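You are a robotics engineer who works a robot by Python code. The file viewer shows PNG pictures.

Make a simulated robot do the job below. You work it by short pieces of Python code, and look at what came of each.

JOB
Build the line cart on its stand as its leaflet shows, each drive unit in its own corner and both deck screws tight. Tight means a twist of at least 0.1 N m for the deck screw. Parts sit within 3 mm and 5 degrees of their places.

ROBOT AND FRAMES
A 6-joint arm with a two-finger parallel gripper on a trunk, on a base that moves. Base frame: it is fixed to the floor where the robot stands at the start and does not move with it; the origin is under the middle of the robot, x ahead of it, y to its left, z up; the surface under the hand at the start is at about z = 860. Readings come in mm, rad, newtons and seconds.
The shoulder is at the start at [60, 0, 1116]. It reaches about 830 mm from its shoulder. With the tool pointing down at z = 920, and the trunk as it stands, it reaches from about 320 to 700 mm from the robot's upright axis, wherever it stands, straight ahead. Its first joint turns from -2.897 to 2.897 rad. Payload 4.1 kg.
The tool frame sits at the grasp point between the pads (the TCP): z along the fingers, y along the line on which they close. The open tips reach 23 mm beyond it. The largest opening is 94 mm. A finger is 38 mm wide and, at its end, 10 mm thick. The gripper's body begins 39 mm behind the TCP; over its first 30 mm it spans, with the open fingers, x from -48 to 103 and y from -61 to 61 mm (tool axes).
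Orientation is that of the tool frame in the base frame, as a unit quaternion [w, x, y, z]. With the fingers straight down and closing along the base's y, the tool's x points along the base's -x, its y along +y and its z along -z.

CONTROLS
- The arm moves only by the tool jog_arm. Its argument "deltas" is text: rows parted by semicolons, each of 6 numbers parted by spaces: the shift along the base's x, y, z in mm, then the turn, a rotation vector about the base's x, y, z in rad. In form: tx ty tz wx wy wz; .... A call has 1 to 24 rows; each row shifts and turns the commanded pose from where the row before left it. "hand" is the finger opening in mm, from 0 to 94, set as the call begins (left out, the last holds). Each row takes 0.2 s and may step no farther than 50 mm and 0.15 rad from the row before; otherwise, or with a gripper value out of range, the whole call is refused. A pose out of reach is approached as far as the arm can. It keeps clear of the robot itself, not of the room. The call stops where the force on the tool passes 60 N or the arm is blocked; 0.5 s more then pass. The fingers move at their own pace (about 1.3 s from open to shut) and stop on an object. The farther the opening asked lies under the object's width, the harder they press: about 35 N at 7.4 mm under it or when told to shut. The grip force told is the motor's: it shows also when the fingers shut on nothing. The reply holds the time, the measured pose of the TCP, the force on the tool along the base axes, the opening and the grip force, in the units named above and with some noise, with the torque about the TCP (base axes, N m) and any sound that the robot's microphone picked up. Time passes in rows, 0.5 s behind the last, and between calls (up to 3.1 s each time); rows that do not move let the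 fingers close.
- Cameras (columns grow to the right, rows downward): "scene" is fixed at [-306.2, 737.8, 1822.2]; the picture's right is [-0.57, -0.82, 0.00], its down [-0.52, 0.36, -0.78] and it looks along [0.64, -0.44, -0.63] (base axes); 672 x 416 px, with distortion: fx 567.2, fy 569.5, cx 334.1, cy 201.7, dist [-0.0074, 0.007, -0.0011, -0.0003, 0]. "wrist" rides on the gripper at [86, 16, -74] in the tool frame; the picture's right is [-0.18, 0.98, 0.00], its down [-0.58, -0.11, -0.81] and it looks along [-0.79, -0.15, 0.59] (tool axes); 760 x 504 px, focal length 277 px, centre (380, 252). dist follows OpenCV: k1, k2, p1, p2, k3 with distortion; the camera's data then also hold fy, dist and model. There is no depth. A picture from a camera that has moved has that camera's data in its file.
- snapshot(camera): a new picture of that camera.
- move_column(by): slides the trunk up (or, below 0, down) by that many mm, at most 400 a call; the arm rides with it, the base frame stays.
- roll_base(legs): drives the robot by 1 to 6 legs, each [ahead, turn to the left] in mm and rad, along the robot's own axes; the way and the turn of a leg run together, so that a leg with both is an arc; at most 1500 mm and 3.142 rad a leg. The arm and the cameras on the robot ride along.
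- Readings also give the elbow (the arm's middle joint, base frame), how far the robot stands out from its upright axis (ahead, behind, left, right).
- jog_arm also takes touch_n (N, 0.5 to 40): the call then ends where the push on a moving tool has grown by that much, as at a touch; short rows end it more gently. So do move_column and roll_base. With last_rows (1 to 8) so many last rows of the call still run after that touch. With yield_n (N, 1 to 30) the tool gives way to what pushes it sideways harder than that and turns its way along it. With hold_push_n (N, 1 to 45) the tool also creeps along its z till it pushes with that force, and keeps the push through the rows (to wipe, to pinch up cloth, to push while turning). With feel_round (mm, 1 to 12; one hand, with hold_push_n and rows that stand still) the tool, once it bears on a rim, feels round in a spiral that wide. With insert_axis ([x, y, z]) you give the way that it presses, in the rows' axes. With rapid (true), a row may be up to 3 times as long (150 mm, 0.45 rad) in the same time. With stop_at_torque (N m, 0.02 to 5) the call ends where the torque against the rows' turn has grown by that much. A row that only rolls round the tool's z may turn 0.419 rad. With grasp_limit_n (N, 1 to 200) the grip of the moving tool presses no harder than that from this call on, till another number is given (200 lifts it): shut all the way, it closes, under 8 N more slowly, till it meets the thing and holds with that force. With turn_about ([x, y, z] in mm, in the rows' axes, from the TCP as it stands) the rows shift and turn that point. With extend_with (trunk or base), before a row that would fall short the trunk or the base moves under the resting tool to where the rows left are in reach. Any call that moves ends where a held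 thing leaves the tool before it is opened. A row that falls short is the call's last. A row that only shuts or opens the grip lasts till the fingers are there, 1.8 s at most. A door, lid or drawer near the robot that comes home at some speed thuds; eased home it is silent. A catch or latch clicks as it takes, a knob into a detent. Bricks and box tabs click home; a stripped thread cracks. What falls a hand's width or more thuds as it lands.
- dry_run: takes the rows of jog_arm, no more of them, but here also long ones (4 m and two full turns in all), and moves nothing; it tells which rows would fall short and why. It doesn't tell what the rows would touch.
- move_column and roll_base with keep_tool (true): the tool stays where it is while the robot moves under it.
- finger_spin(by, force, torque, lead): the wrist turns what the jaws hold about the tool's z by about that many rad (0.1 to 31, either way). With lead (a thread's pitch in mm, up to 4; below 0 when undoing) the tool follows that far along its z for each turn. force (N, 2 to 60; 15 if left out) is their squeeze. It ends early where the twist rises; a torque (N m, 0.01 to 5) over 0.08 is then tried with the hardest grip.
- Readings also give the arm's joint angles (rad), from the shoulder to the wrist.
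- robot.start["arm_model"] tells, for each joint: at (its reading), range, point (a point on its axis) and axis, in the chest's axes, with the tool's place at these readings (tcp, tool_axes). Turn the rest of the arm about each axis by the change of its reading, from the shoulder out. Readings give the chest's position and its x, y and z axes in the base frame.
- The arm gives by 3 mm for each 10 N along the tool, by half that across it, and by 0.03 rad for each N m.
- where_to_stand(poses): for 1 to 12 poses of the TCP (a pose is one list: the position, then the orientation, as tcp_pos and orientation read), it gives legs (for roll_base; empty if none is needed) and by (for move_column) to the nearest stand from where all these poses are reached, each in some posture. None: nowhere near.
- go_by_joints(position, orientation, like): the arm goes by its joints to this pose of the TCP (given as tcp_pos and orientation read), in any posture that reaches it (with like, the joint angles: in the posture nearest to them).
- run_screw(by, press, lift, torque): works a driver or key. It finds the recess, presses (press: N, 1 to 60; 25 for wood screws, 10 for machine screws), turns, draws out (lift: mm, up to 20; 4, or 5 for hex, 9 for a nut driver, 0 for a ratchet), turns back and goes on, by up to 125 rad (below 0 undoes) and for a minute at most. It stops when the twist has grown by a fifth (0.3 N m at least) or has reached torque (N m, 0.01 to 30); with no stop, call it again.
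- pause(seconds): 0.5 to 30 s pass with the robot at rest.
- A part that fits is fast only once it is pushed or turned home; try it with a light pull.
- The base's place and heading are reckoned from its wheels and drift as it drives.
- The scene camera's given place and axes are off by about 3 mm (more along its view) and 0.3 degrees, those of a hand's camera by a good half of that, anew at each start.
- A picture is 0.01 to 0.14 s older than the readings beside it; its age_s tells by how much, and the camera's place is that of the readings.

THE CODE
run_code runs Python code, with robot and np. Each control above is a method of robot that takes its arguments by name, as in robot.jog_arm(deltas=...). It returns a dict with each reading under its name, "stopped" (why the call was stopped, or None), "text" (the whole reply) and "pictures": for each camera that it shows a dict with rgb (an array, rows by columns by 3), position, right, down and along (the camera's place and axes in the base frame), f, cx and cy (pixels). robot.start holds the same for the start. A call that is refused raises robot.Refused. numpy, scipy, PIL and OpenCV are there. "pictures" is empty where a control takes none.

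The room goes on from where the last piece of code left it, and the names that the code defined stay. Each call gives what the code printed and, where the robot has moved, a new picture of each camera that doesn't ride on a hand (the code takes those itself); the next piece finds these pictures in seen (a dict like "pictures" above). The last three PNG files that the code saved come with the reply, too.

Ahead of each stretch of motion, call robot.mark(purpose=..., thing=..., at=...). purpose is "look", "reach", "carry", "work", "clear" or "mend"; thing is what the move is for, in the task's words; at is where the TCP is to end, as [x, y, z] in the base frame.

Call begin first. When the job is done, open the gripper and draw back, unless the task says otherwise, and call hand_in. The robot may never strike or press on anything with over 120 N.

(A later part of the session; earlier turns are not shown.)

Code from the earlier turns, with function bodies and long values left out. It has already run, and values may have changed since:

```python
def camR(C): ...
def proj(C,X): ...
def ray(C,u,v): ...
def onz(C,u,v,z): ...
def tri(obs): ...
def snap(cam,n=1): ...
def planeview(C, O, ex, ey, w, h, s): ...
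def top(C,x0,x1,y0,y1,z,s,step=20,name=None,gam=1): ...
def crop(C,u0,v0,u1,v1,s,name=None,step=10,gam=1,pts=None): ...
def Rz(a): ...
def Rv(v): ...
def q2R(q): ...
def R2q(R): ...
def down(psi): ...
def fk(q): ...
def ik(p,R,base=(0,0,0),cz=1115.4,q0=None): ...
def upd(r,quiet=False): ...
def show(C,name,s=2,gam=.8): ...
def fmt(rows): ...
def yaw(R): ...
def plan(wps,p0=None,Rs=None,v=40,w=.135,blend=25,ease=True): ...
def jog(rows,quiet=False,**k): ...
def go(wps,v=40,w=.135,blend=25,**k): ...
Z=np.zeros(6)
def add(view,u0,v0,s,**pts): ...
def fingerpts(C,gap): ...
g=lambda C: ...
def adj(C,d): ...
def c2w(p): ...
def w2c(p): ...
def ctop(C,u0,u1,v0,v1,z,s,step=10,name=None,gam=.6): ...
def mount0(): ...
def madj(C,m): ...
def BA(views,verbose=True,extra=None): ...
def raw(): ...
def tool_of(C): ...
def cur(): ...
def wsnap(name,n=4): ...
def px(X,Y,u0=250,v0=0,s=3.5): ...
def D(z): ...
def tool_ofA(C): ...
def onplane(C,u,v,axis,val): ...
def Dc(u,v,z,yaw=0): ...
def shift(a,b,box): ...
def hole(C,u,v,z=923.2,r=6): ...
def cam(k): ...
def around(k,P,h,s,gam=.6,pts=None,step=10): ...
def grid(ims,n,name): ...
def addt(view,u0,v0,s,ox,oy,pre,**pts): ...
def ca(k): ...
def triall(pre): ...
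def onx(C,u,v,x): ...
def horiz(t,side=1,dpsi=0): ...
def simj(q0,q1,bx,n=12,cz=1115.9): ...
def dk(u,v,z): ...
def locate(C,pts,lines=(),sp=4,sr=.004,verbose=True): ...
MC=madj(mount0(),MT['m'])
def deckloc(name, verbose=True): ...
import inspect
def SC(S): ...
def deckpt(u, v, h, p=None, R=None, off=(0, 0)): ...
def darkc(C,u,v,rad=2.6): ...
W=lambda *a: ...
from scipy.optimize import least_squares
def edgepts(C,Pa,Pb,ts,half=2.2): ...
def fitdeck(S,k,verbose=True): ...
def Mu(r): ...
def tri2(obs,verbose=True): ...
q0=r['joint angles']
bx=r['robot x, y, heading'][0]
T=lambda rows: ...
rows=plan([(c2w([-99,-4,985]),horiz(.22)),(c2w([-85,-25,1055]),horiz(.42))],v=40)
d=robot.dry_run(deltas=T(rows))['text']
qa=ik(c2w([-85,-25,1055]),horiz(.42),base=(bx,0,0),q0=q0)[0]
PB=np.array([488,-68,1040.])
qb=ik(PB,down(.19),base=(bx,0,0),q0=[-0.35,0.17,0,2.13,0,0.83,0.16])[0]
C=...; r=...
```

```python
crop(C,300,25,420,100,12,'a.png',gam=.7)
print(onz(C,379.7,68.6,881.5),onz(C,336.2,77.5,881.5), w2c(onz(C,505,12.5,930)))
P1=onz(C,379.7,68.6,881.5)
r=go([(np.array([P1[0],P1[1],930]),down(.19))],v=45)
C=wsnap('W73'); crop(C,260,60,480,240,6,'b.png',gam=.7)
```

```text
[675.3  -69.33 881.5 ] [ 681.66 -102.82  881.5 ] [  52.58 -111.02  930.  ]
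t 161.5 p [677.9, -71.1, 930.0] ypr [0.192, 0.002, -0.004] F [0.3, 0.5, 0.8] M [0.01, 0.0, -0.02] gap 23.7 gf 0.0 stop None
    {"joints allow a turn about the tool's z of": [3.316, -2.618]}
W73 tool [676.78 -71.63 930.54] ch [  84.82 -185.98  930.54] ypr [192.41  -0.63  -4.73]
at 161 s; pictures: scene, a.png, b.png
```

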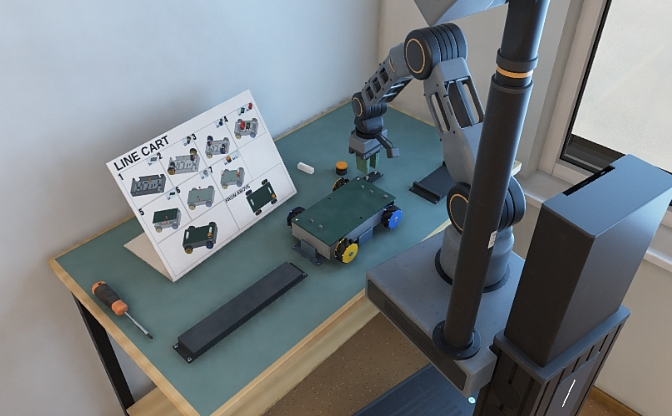

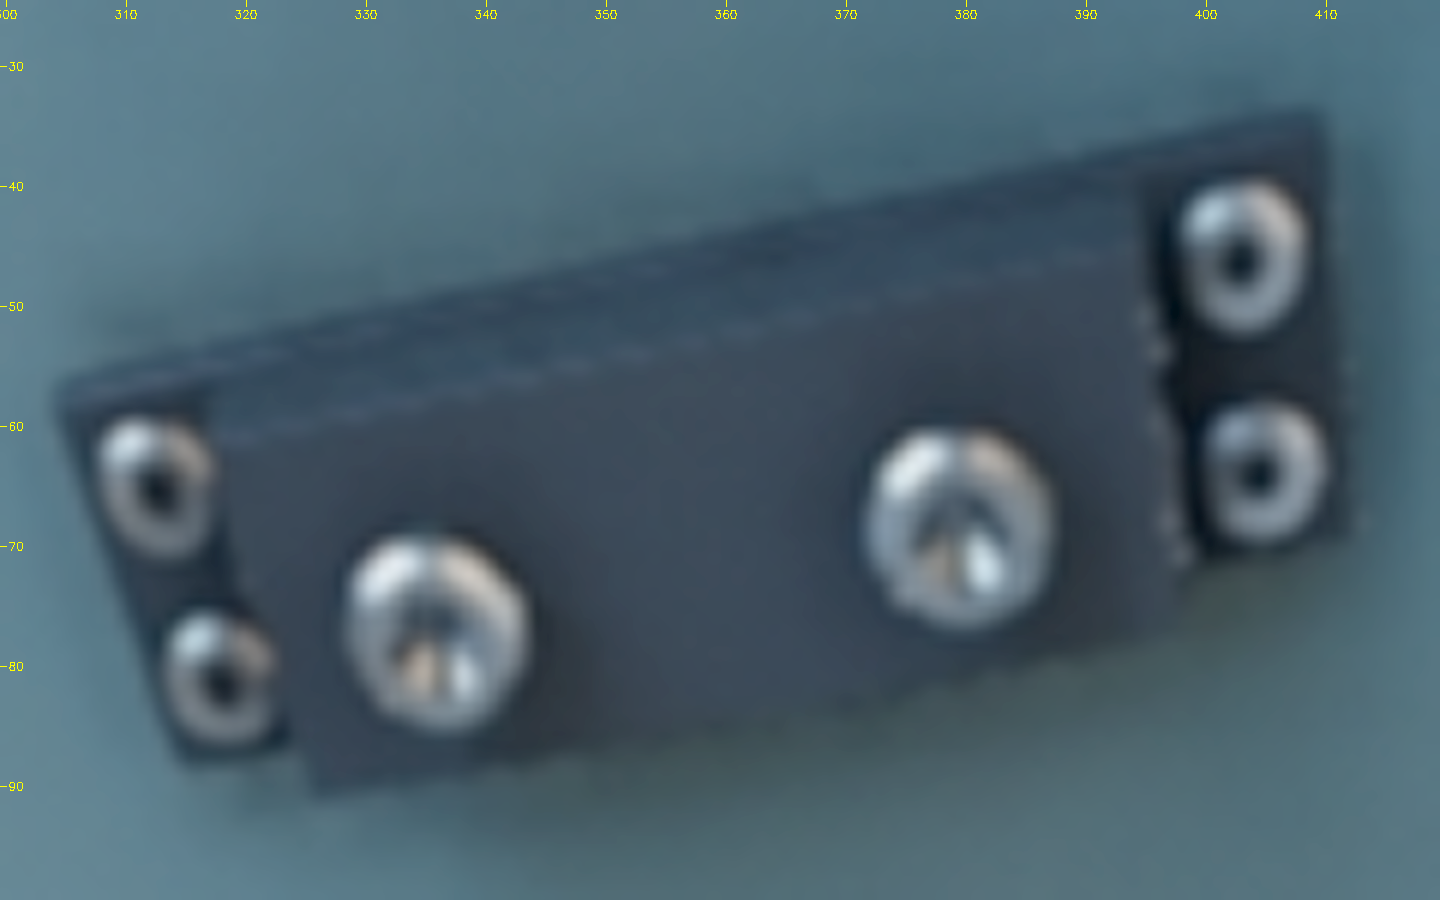

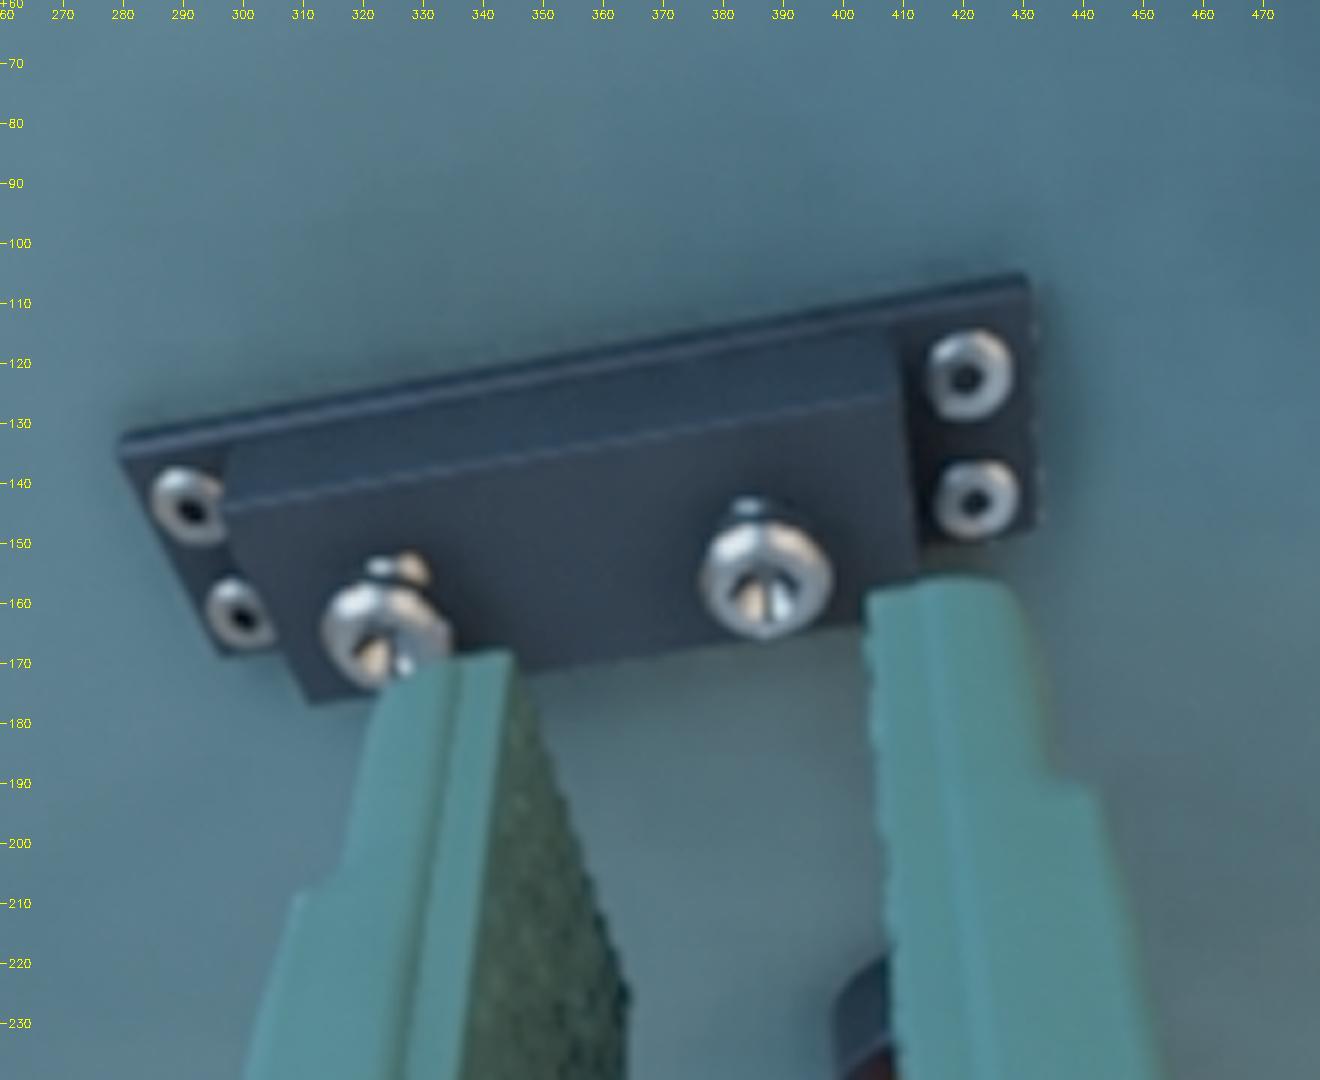

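```python
crop(C,365,135,410,175,24,'a.png',gam=.8,step=5)
crop(C,330,150,420,240,12,'b.png',gam=.7,step=5)
p,R=tool_ofA(C)
def intool(C,u,v,ax,val):
    p,R=tool_ofA(C); o,d=ray(C,u,v); o=R.T@(o-p); d=R.T@d
    return o+d*(val-o[ax])/d[ax]
print(MC)
for nm,u,v,y in [('Lnear',345,168,-11.85),('Lfar',364.6,225.5,-11.85),('Rnear',403.7,158.3,11.85)]:
    print(nm,intool(C,u,v,1,y),intool(C,u,v,2,23))
C2=cam('W72')
s1=tri2([(C2,379.5,68.5),(C,387,156)])
tri2([(C2,402.9,46.2),(C,420.4,122.4)]);tri2([(C2,404.4,64),(C,421.9,143)]);tri2([(C2,312.7,65.5),(C,291.3,144.5)]);tri2([(C2,318.2,81.3),(C,299.7,162.2)])
tri2([(C2,325.6,91.3),(C,310.8,177.2)]);tri2([(C2,317.5,61.5),(C,296.6,144.8)])
```

```text
{'position': array([ 87.81,  15.53, -74.85]), 'right': array([-0.19,  0.98,  0.  ]), 'down': array([-0.58, -0.11, -0.81]), 'along': array([-0.79, -0.15,  0.59]), 'f': 277.2, 'cx': 379.5, 'cy': 251.5}
Lnear [ 20.21 -11.85  20.12] [ 18.16 -12.68  23.  ]
Lfar [-15.14 -11.85  19.54] [-18.92 -12.85  23.  ]
Rnear [ 9.02 11.85 36.09] [18.31 12.28 23.  ]
tri [676.86 -69.4  877.07] ch [  85.33 -183.8   877.07] res [array([ 0.1, -0. ]), array([-0.2,  0. ])]
tri [667.68 -51.35 859.8 ] ch [  79.76 -164.33  859.8 ] res [array([ 0.1, -0.1]), array([-0.2,  0.1])]
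tri [679.47 -49.19 860.72] ch [  91.75 -164.47  860.72] res [array([ 0.3, -0.1]), array([-0.4,  0.1])]
tri [ 680.77 -124.04  861.45] ch [  78.74 -238.18  861.45] res [array([-0.4, -0.2]), array([0.6, 0.2])]
tri [ 692.21 -121.54  862.24] ch [  90.45 -237.92  862.24] res [array([-0.5, -0.2]), array([0.7, 0.2])]
tri [ 696.54 -114.64  870.69] ch [  96.01 -231.97  870.69] res [array([-0.1, -0. ]), array([0.2, 0. ])]
tri [ 674.32 -117.61  871.64] ch [  73.64 -230.64  871.64] res [array([-0.4, -0.2]), array([0.6, 0.2])]
at 161 s; pictures: a.png, b.png
```

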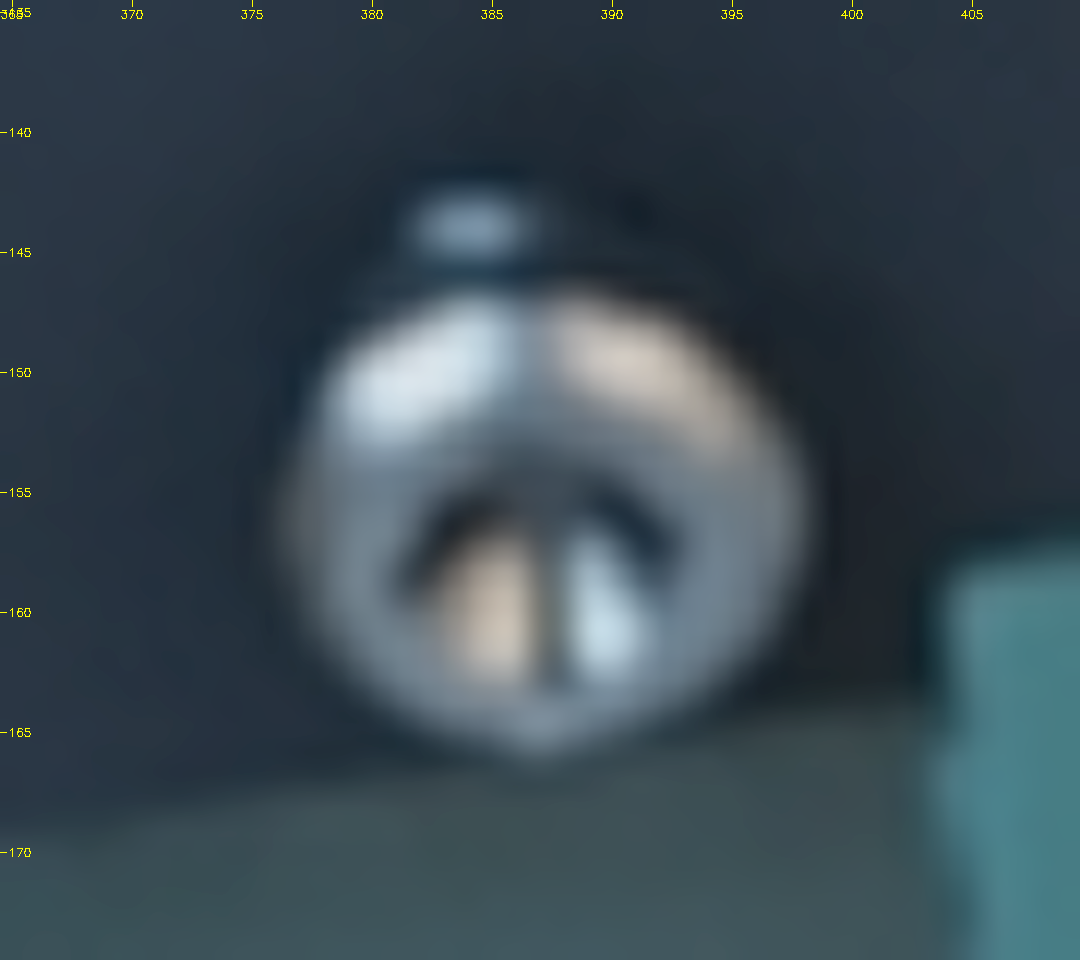

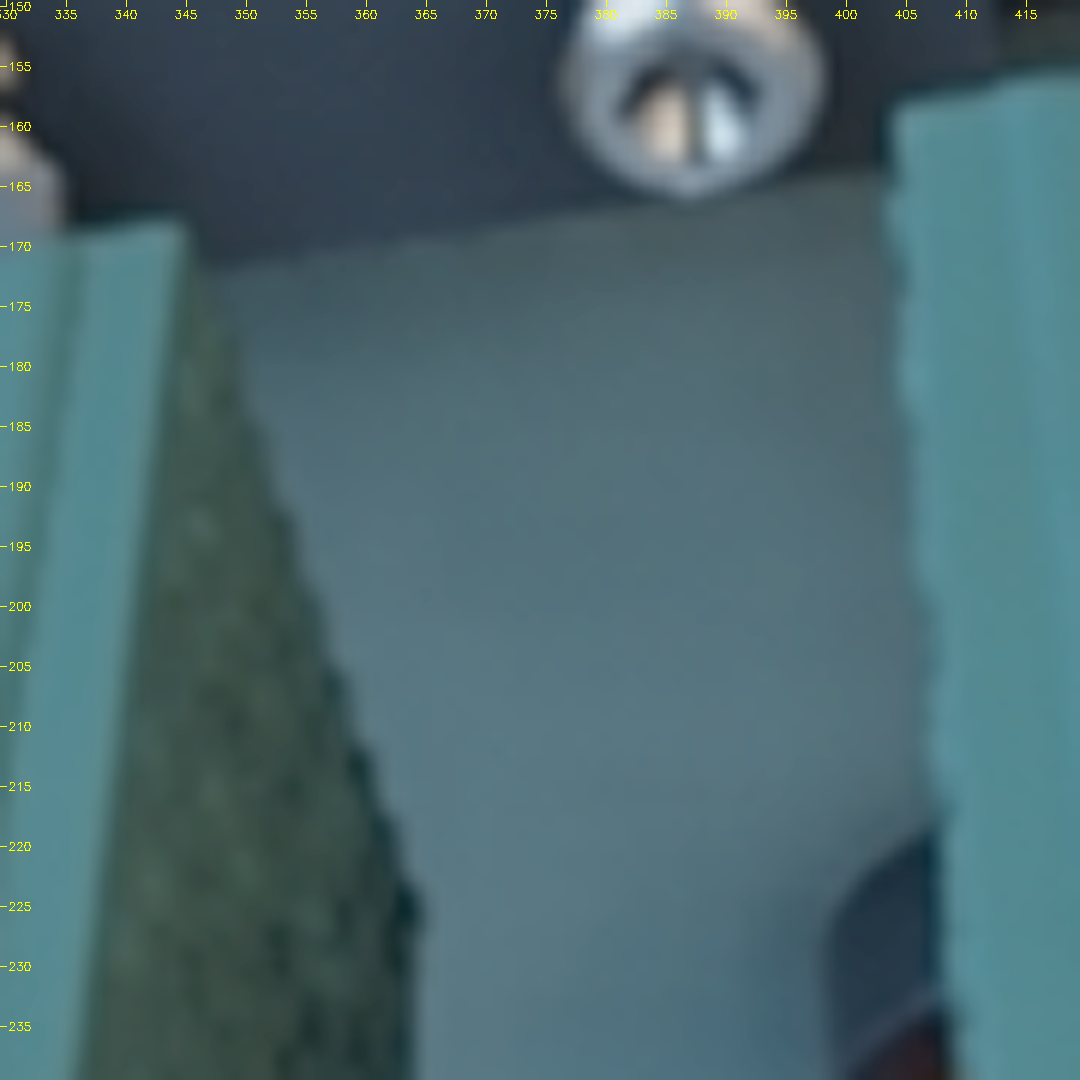

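```python
crop(cam('W38'),125,50,280,140,10,'a.png',gam=.6)
crop(cam('W73'),270,95,440,185,9,'b.png',gam=.6)
crop(cam('W71'),350,200,420,290,12,'c.png',gam=.6)
```

```text
at 161 s; pictures: a.png, b.png, c.png
```

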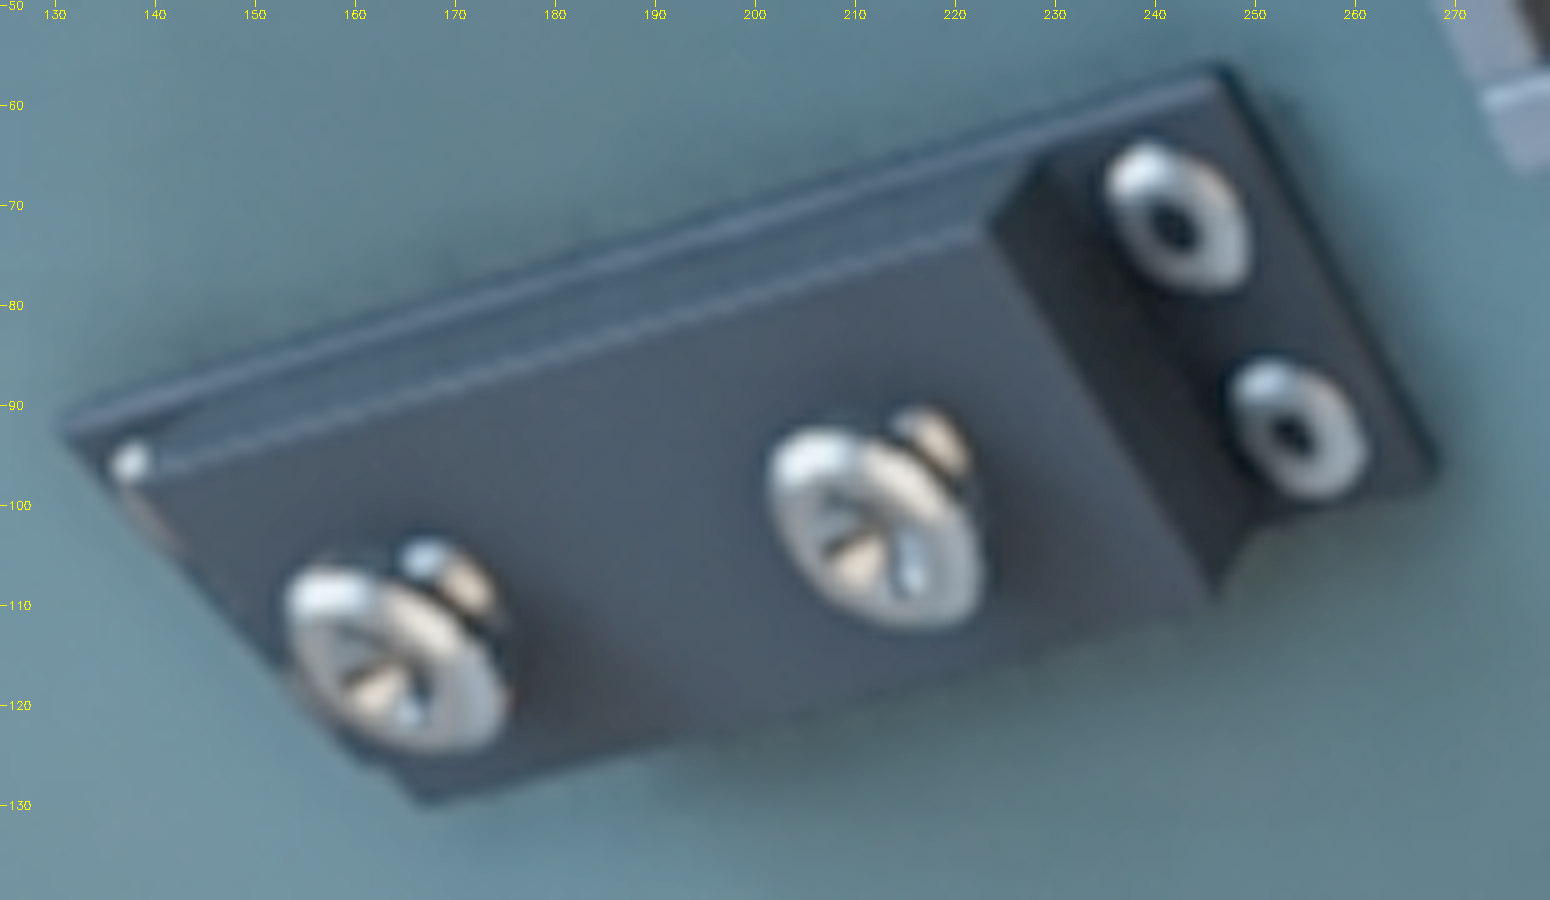

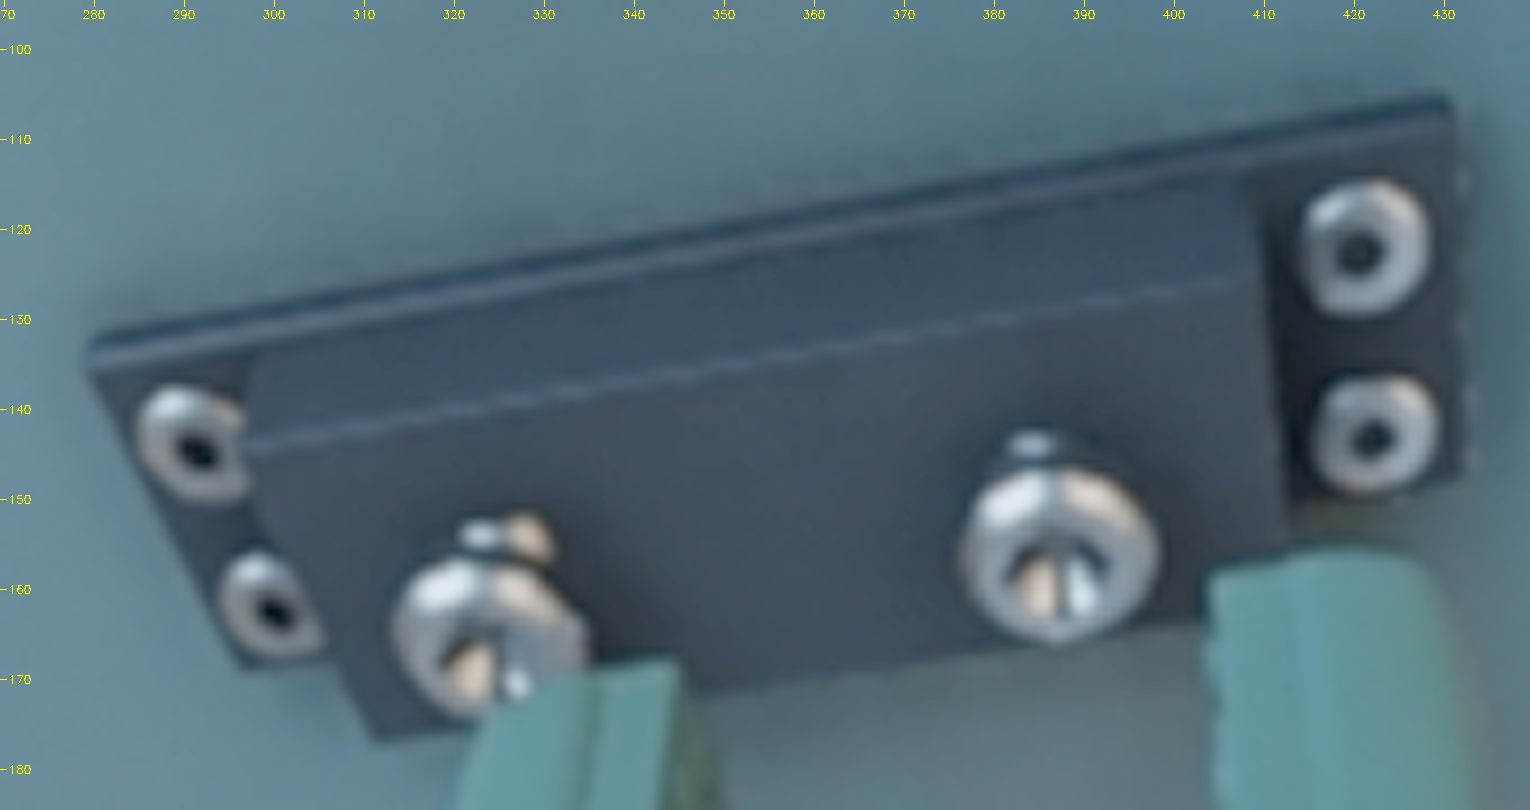

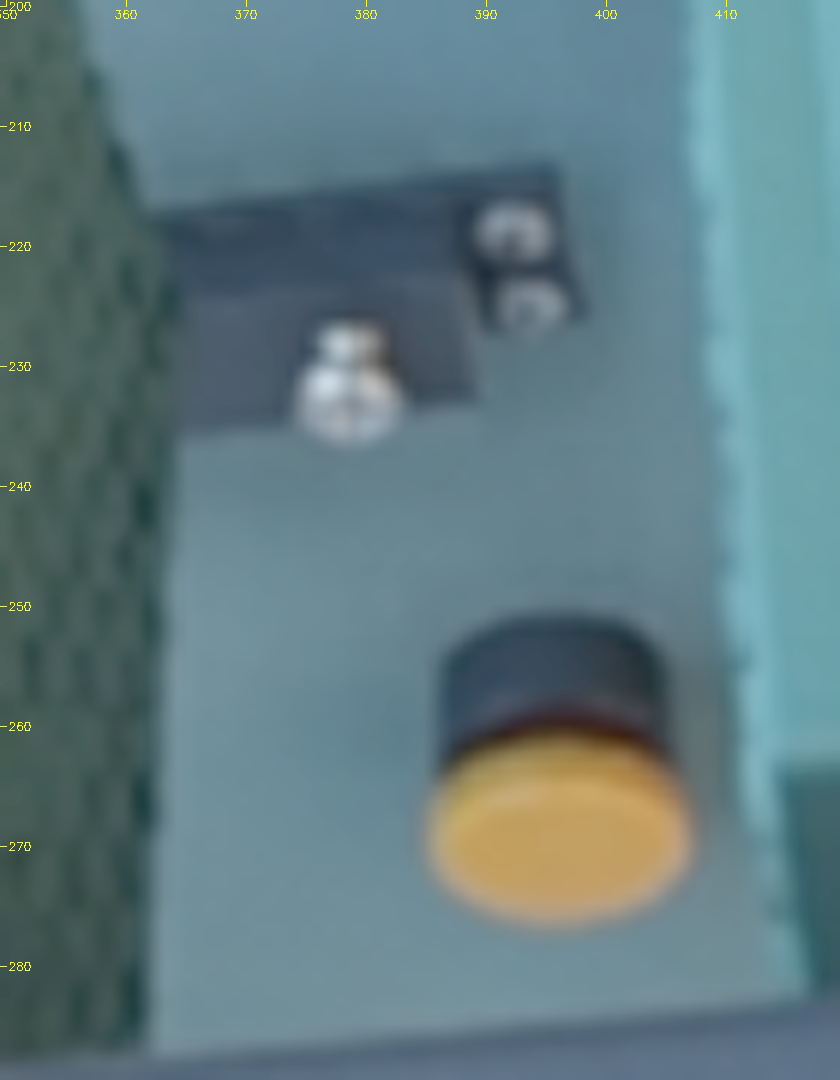

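```python
OB={ 'W38':{'s1':(212,102.4),'s2':(164,115.5),'b1':(241.9,72.6),'b2':(253.7,93),'cNL':(223,72),'cFL':(246.3,110.2),'cFR':(167,130.5),'pNR':(130.3,92.7),'pNL':(246.5,57.8),'pFL':(268,98),'pin':(276,33.5)},
 'W73':{'s1':(387.2,156.1),'s2':(324,165.4),'b1':(420.4,122.7),'b2':(421.9,143.3),'b3':(291.3,144.7),'b4':(299.7,162.4),'cNL':(409.5,125.4),'cNR':(296.3,144.4),'cFR':(310.8,177.3),'pNR':(279,135.2),'pNL':(431,108.3),'pFL':(432.6,147.3),'pFR':(296.2,169.3)},
 'W72':{'s1':(379.5,68.5),'s2':(336,77.3),'b1':(402.9,46.2),'b2':(404.4,64),'b3':(312.7,65.5),'b4':(318.2,81.3),'cFR':(325.6,91.3),'cNR':(317.5,61.5),'pNR':(304,57.8),'pFR':(314.5,88.6),'pFL':(412,69.3),'pin':(505.5,14.3)},
 'W71':{'s1':(378.6,233.0),'b1':(392.3,219.7),'b2':(393.7,225.8),'cFL':(389.5,233.1),'cNL':(387.6,222.4)},
 'W22':{'s1':(280,197.1),'s2':(243.4,202.4),'b1':(301,176.6),'b2':(306.6,187.2),'cNL':(290.7,179.7),'cFL':(300.3,198.9),'cFR':(240,208),'pNR':(217.3,182.4),'pFR':(232,201.5),'pNL':(305.9,168.2)},
 'W24':{'s1':(257.5,257.5),'s2':(215.3,262.2),'b1':(282.2,232.8),'b2':(289.6,242.8),'cNL':(269,239),'cFL':(282.8,256.5)}}
def BA2(OB,groups,fixed={},sp=.8,sr=.003,sg=2.,spx=.25,cams=None):
    ks=list(OB); names=sorted({n for k in ks for n in OB[k]})
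    cams=cams or {k:cam(k) for k in ks}
    X0={n:(fixed[n] if n in fixed else tri2([(cams[k],*OB[k][n]) for k in ks if n in OB[k]],False)) for n in names}
    ng=max(groups.values())+1
    def unpack(x):
        G=x[:3*ng].reshape(-1,3); Dx=x[3*ng:3*ng+6*len(ks)].reshape(-1,6); Xs=x[3*ng+6*len(ks):].reshape(-1,3)
        Cs_={k:adj(cams[k],np.r_[Dx[i,:3]+G[groups[k]],Dx[i,3:]]) for i,k in enumerate(ks)}
        return G,Dx,{n:X0[n]+Xs[j] for j,n in enumerate(names)},Cs_
    def f(x):
        G,Dx,X,Cs_=unpack(x); res=[G.ravel()/sg,Dx[:,:3].ravel()/sp,Dx[:,3:].ravel()/sr,G[:,2]/.3]
        for k in ks:
            for n,uv in OB[k].items(): res.append((proj(Cs_[k],X[n])[0]-uv)/spx)
        for n in fixed: res.append((X[n]-fixed[n])/.4)
        return np.concatenate(res)
    s_=least_squares(f,np.zeros(3*ng+6*len(ks)+3*len(names)),loss='soft_l1',x_scale='jac')
    G,Dx,X,Cs_=unpack(s_.x); print('rms',np.sqrt(np.mean(s_.fun**2)),'G',G)
    return X,Cs_,Dx
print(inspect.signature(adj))
X,KC,Dx=BA2(OB,{'W22':0,'W24':0,'W38':1,'W71':2,'W72':3,'W73':3},fixed={'pin':W(52.8,-111,930.7)})
for n in X: print(n,w2c(X[n]))
print(Dx*[1,1,1,1e3,1e3,1e3])
p,R=tool_ofA(KC['W73']); print(w2c(p), R.T@(X['s1']-p))
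```

```text
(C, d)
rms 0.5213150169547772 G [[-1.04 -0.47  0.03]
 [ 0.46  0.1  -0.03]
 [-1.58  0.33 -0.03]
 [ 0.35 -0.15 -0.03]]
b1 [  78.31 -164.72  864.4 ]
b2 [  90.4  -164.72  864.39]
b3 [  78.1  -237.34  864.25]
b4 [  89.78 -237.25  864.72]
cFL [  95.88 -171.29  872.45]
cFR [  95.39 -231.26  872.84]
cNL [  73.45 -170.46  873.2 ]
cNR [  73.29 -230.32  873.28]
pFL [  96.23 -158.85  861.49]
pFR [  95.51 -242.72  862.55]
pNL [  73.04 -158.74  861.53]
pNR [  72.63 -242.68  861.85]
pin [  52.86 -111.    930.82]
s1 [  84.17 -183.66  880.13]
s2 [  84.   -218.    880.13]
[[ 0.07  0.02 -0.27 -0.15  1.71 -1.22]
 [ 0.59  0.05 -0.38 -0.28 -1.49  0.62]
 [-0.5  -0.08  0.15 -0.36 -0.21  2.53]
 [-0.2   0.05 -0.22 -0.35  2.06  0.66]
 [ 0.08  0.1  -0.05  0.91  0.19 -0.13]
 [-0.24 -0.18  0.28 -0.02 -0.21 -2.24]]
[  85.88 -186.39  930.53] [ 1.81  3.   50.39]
at 161 s; pictures: none, as the robot has not moved
```

```python
r=jog([Dc(-1.4,2.2,-14),Dc(-.5,.9,-10),Dc(0,0,-4.6)])
C=wsnap('W74'); crop(C,270,130,450,250,8,'a.png',gam=.6)
crop(C,360,175,410,225,20,'b.png',gam=.8,step=5)
```

```text
t 162.5 p [675.4, -68.2, 900.5] ypr [0.192, 0.001, -0.006] F [-0.5, -1.2, 0.4] M [0.03, -0.02, 0.0] gap 23.7 gf 0.0 stop None
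    {"joints allow a turn about the tool's z of": [3.316, -2.618]}
W74 tool [673.95 -67.44 900.85] ch [  82.84 -181.32  900.85] ypr [193.45   1.33  -4.21]
at 162 s; pictures: scene, a.png, b.png
```

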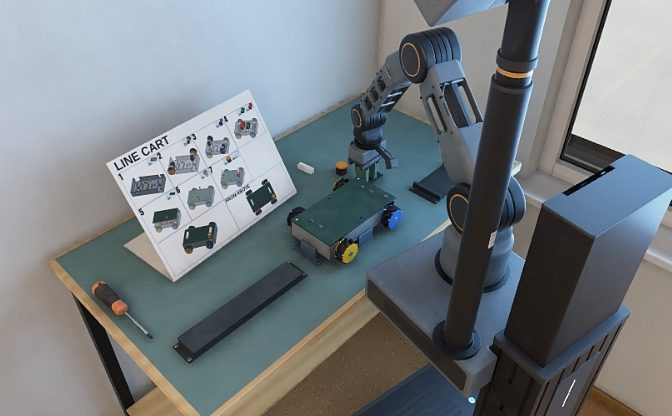

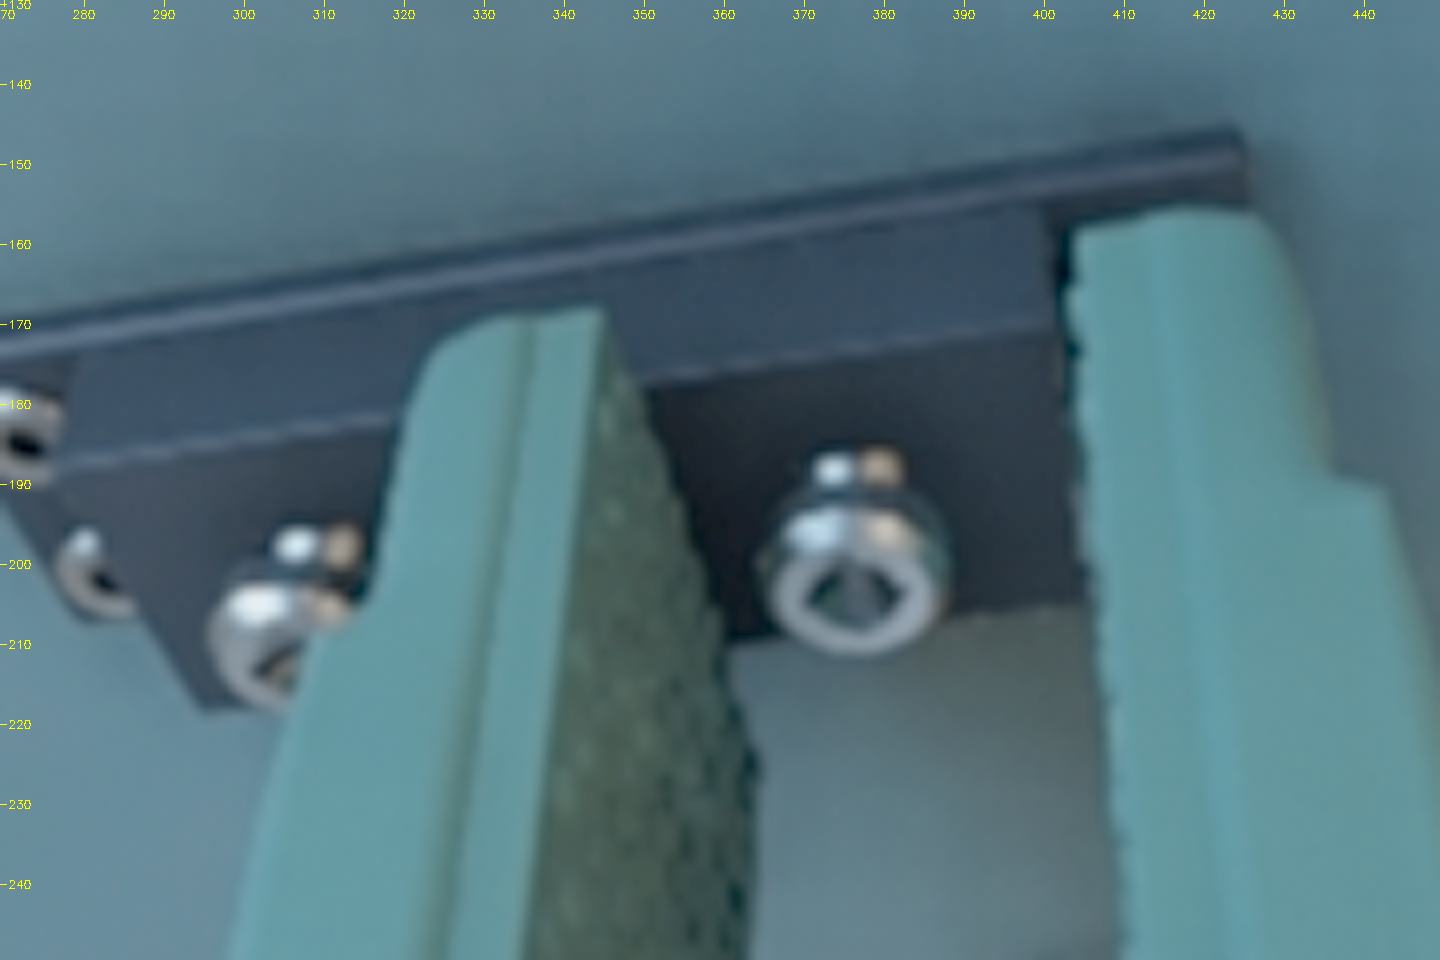

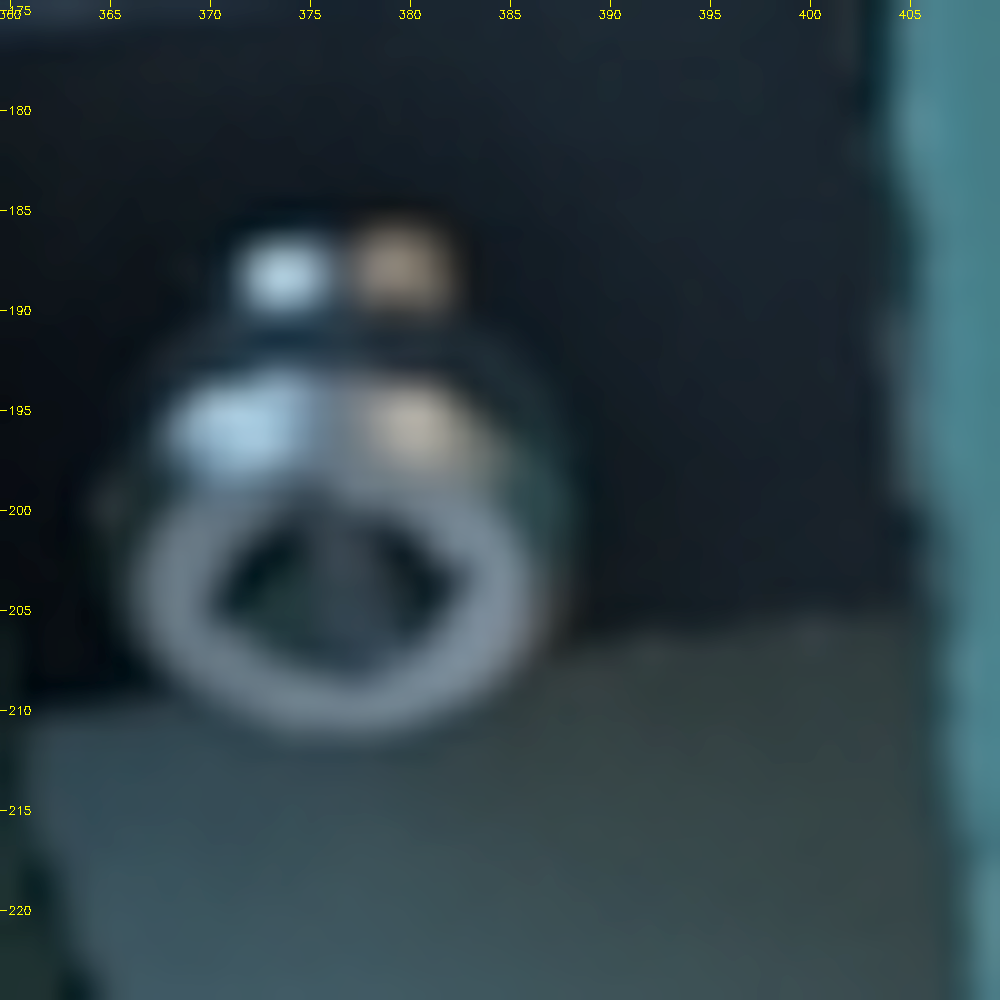

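```python
XH=X
K=locate(C,[(XH['pNL'],(425,149.3)),(XH['cNR'],(276,188.3)),(XH['cNL'],(401.5,170)),(XH['cFR'],(294.6,219)),(XH['b3'],(272.6,184.8)),(XH['pFR'],(280,207.5))],sp=1.5,sr=.003)
p,R=tool_ofA(K); print(w2c(p))
Xt=tri2([(K,376.3,204.3),(KC['W73'],387.1,158.6),(KC['W72'],379.5,69.8),(KC['W38'],211.5,103.7)])
print(R.T@(Xt-p))
for z in (17,18,19,20): print(intool(C,376.3,204.3,2,z))
print(w2c(onz(K,376.5,185.5,873)))
```

```text
shift [-0.16  0.8  -0.15] [-0.79 -0.47  0.77] res [ 0.25  0.05  0.69 -0.29 -0.29 -0.3   0.1  -0.22 -0.1   0.46 -0.61  0.59]
[  82.75 -180.64  901.02]
tri [676.03 -69.51 881.49] ch [  84.49 -183.75  881.49] res [array([0.2, 0.1]), array([-0.2, -0.4]), array([ 0.1, -0.1]), array([0. , 0.4])]
[-1.75 -3.02 19.55]
[ 0.73 -2.58 17.  ]
[-0.22 -2.78 18.  ]
[-1.16 -2.98 19.  ]
[-2.11 -3.18 20.  ]
[  80.5  -183.07  873.  ]
at 162 s; pictures: none, as the robot has not moved
```

```python
def headtop(C,u0=376,v0=204,z=19.5):
    return intool(C,u0,v0,2,z)
r=jog([Dc(1.2,-1.8,0)])
C=wsnap('W75'); crop(C,270,130,450,250,8,'a.png',gam=.6)
print(shift('W74','W75',(364,185,390,213)))
```

```text
t 163.1 p [676.1, -69.4, 901.5] ypr [0.192, 0.001, -0.006] F [-0.9, 0.3, -0.9] M [0.04, 0.01, 0.06] gap 23.7 gf 0.1 stop None
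    {"joints allow a turn about the tool's z of": [3.316, -2.618]}
W75 tool [675.71 -68.8  902.29] ch [  84.32 -182.99  902.29] ypr [192.56   2.03  -5.11]
[ 1.74 -1.97]
at 163 s; pictures: scene, a.png
```

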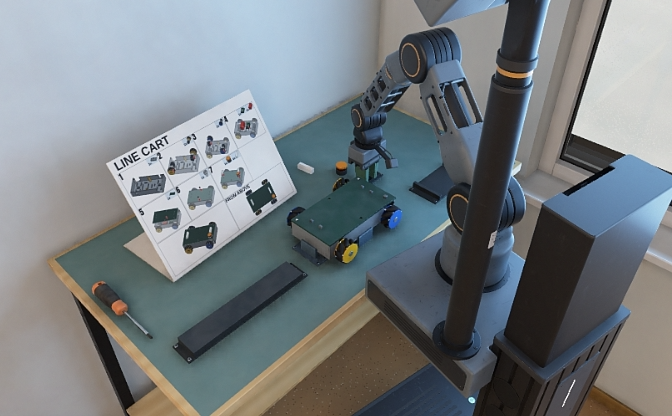

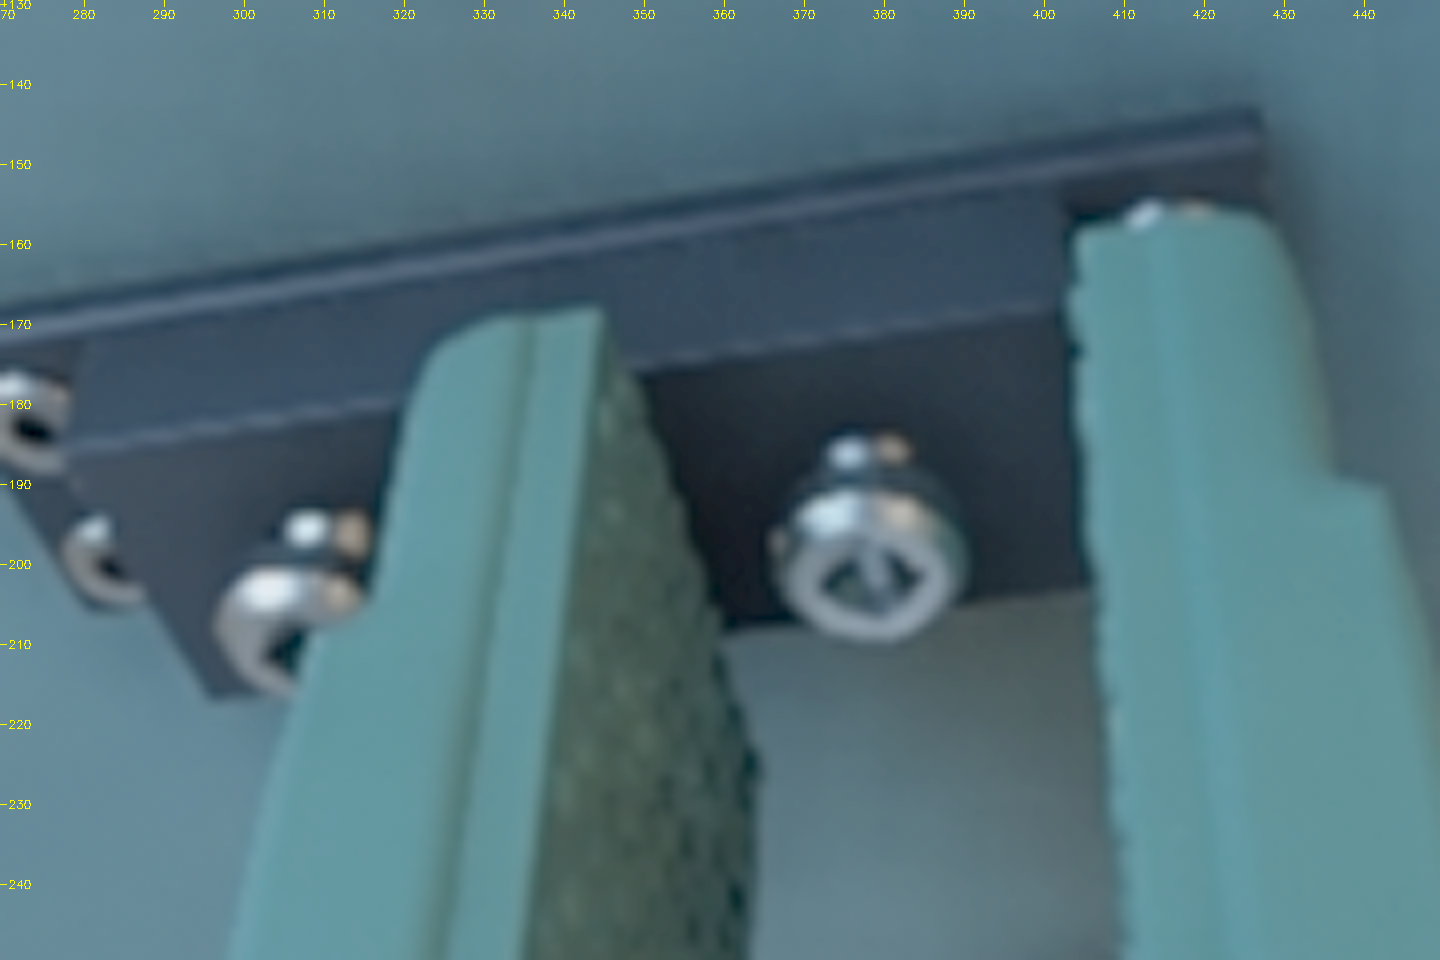

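```python
def tpx(x,y,z):
    return proj(MC,np.array([x,y,z],float))[0]
print(tpx(-.35,-.2,19.5))
r=jog([Dc(.7,-1.7,-.6)])
C=wsnap('W76'); crop(C,270,130,450,250,8,'a.png',gam=.6)
d=shift('W74','W76',(364,185,390,213)); print(d+[376.3,204.3], intool(C,*(d+[376.3,204.3]),2,19.5))
```

```text
[381.87 201.47]
t 163.7 p [675.6, -70.0, 899.2] ypr [0.192, 0.003, -0.006] F [-0.5, -0.4, 0.1] M [0.0, -0.04, -0.02] gap 23.7 gf 0.1 stop None
    {"joints allow a turn about the tool's z of": [3.316, -2.618]}
W76 tool [676.68 -69.58 900.77] ch [  85.11 -183.95  900.77] ypr [191.7    1.    -5.35]
[380.29 202.87] [-1.09 -1.08 19.5 ]
at 164 s; pictures: scene, a.png
```

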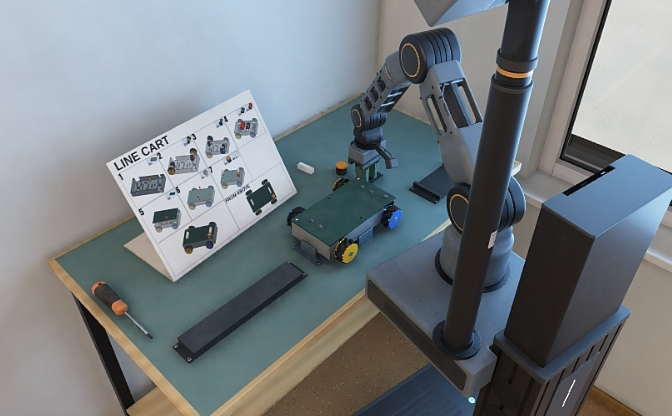

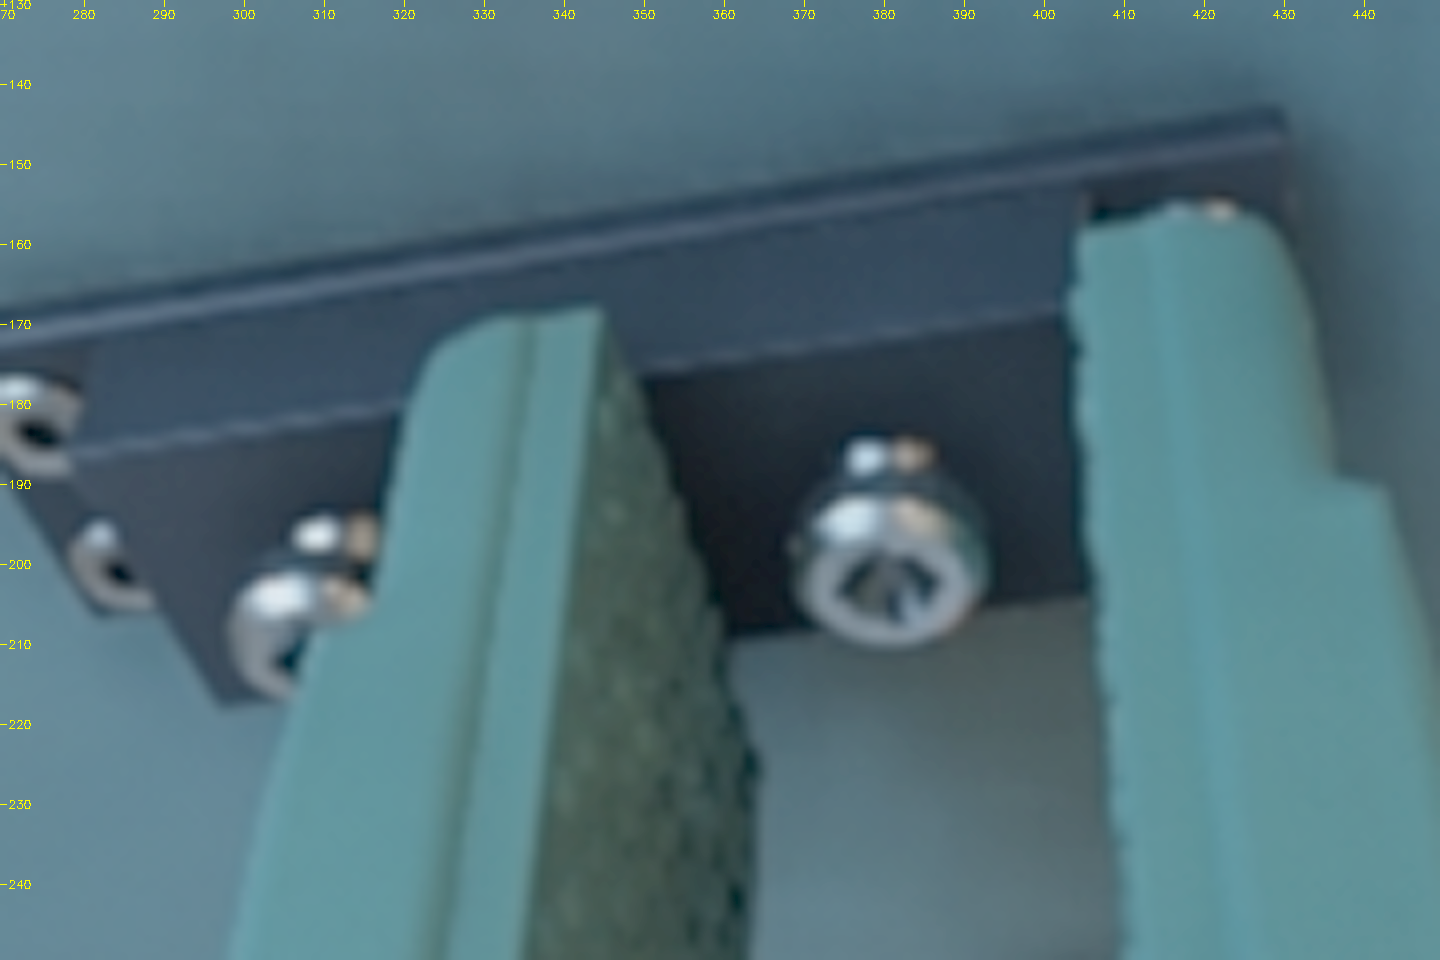

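```python
r=jog([Dc(0,-.7,0),Z,Z,Z,Z],hand=0,grasp_limit_n=28)
C=wsnap('W77'); crop(C,320,150,440,240,11,'a.png',gam=.6)
```

```text
t 165.7 p [676.3, -70.7, 900.4] ypr [0.192, 0.001, -0.006] F [-0.4, -0.8, -0.3] M [0.0, -0.01, 0.0] gap 9.7 gf 27.5 stop None
    {'mean force': [0.0, -0.07, 0.43], "joints allow a turn about the tool's z of": [3.316, -2.618]}
W77 tool [675.61 -70.13 899.09] ch [  83.96 -184.28  899.09] ypr [193.14   1.95  -4.68]
at 166 s; pictures: scene, a.png
```

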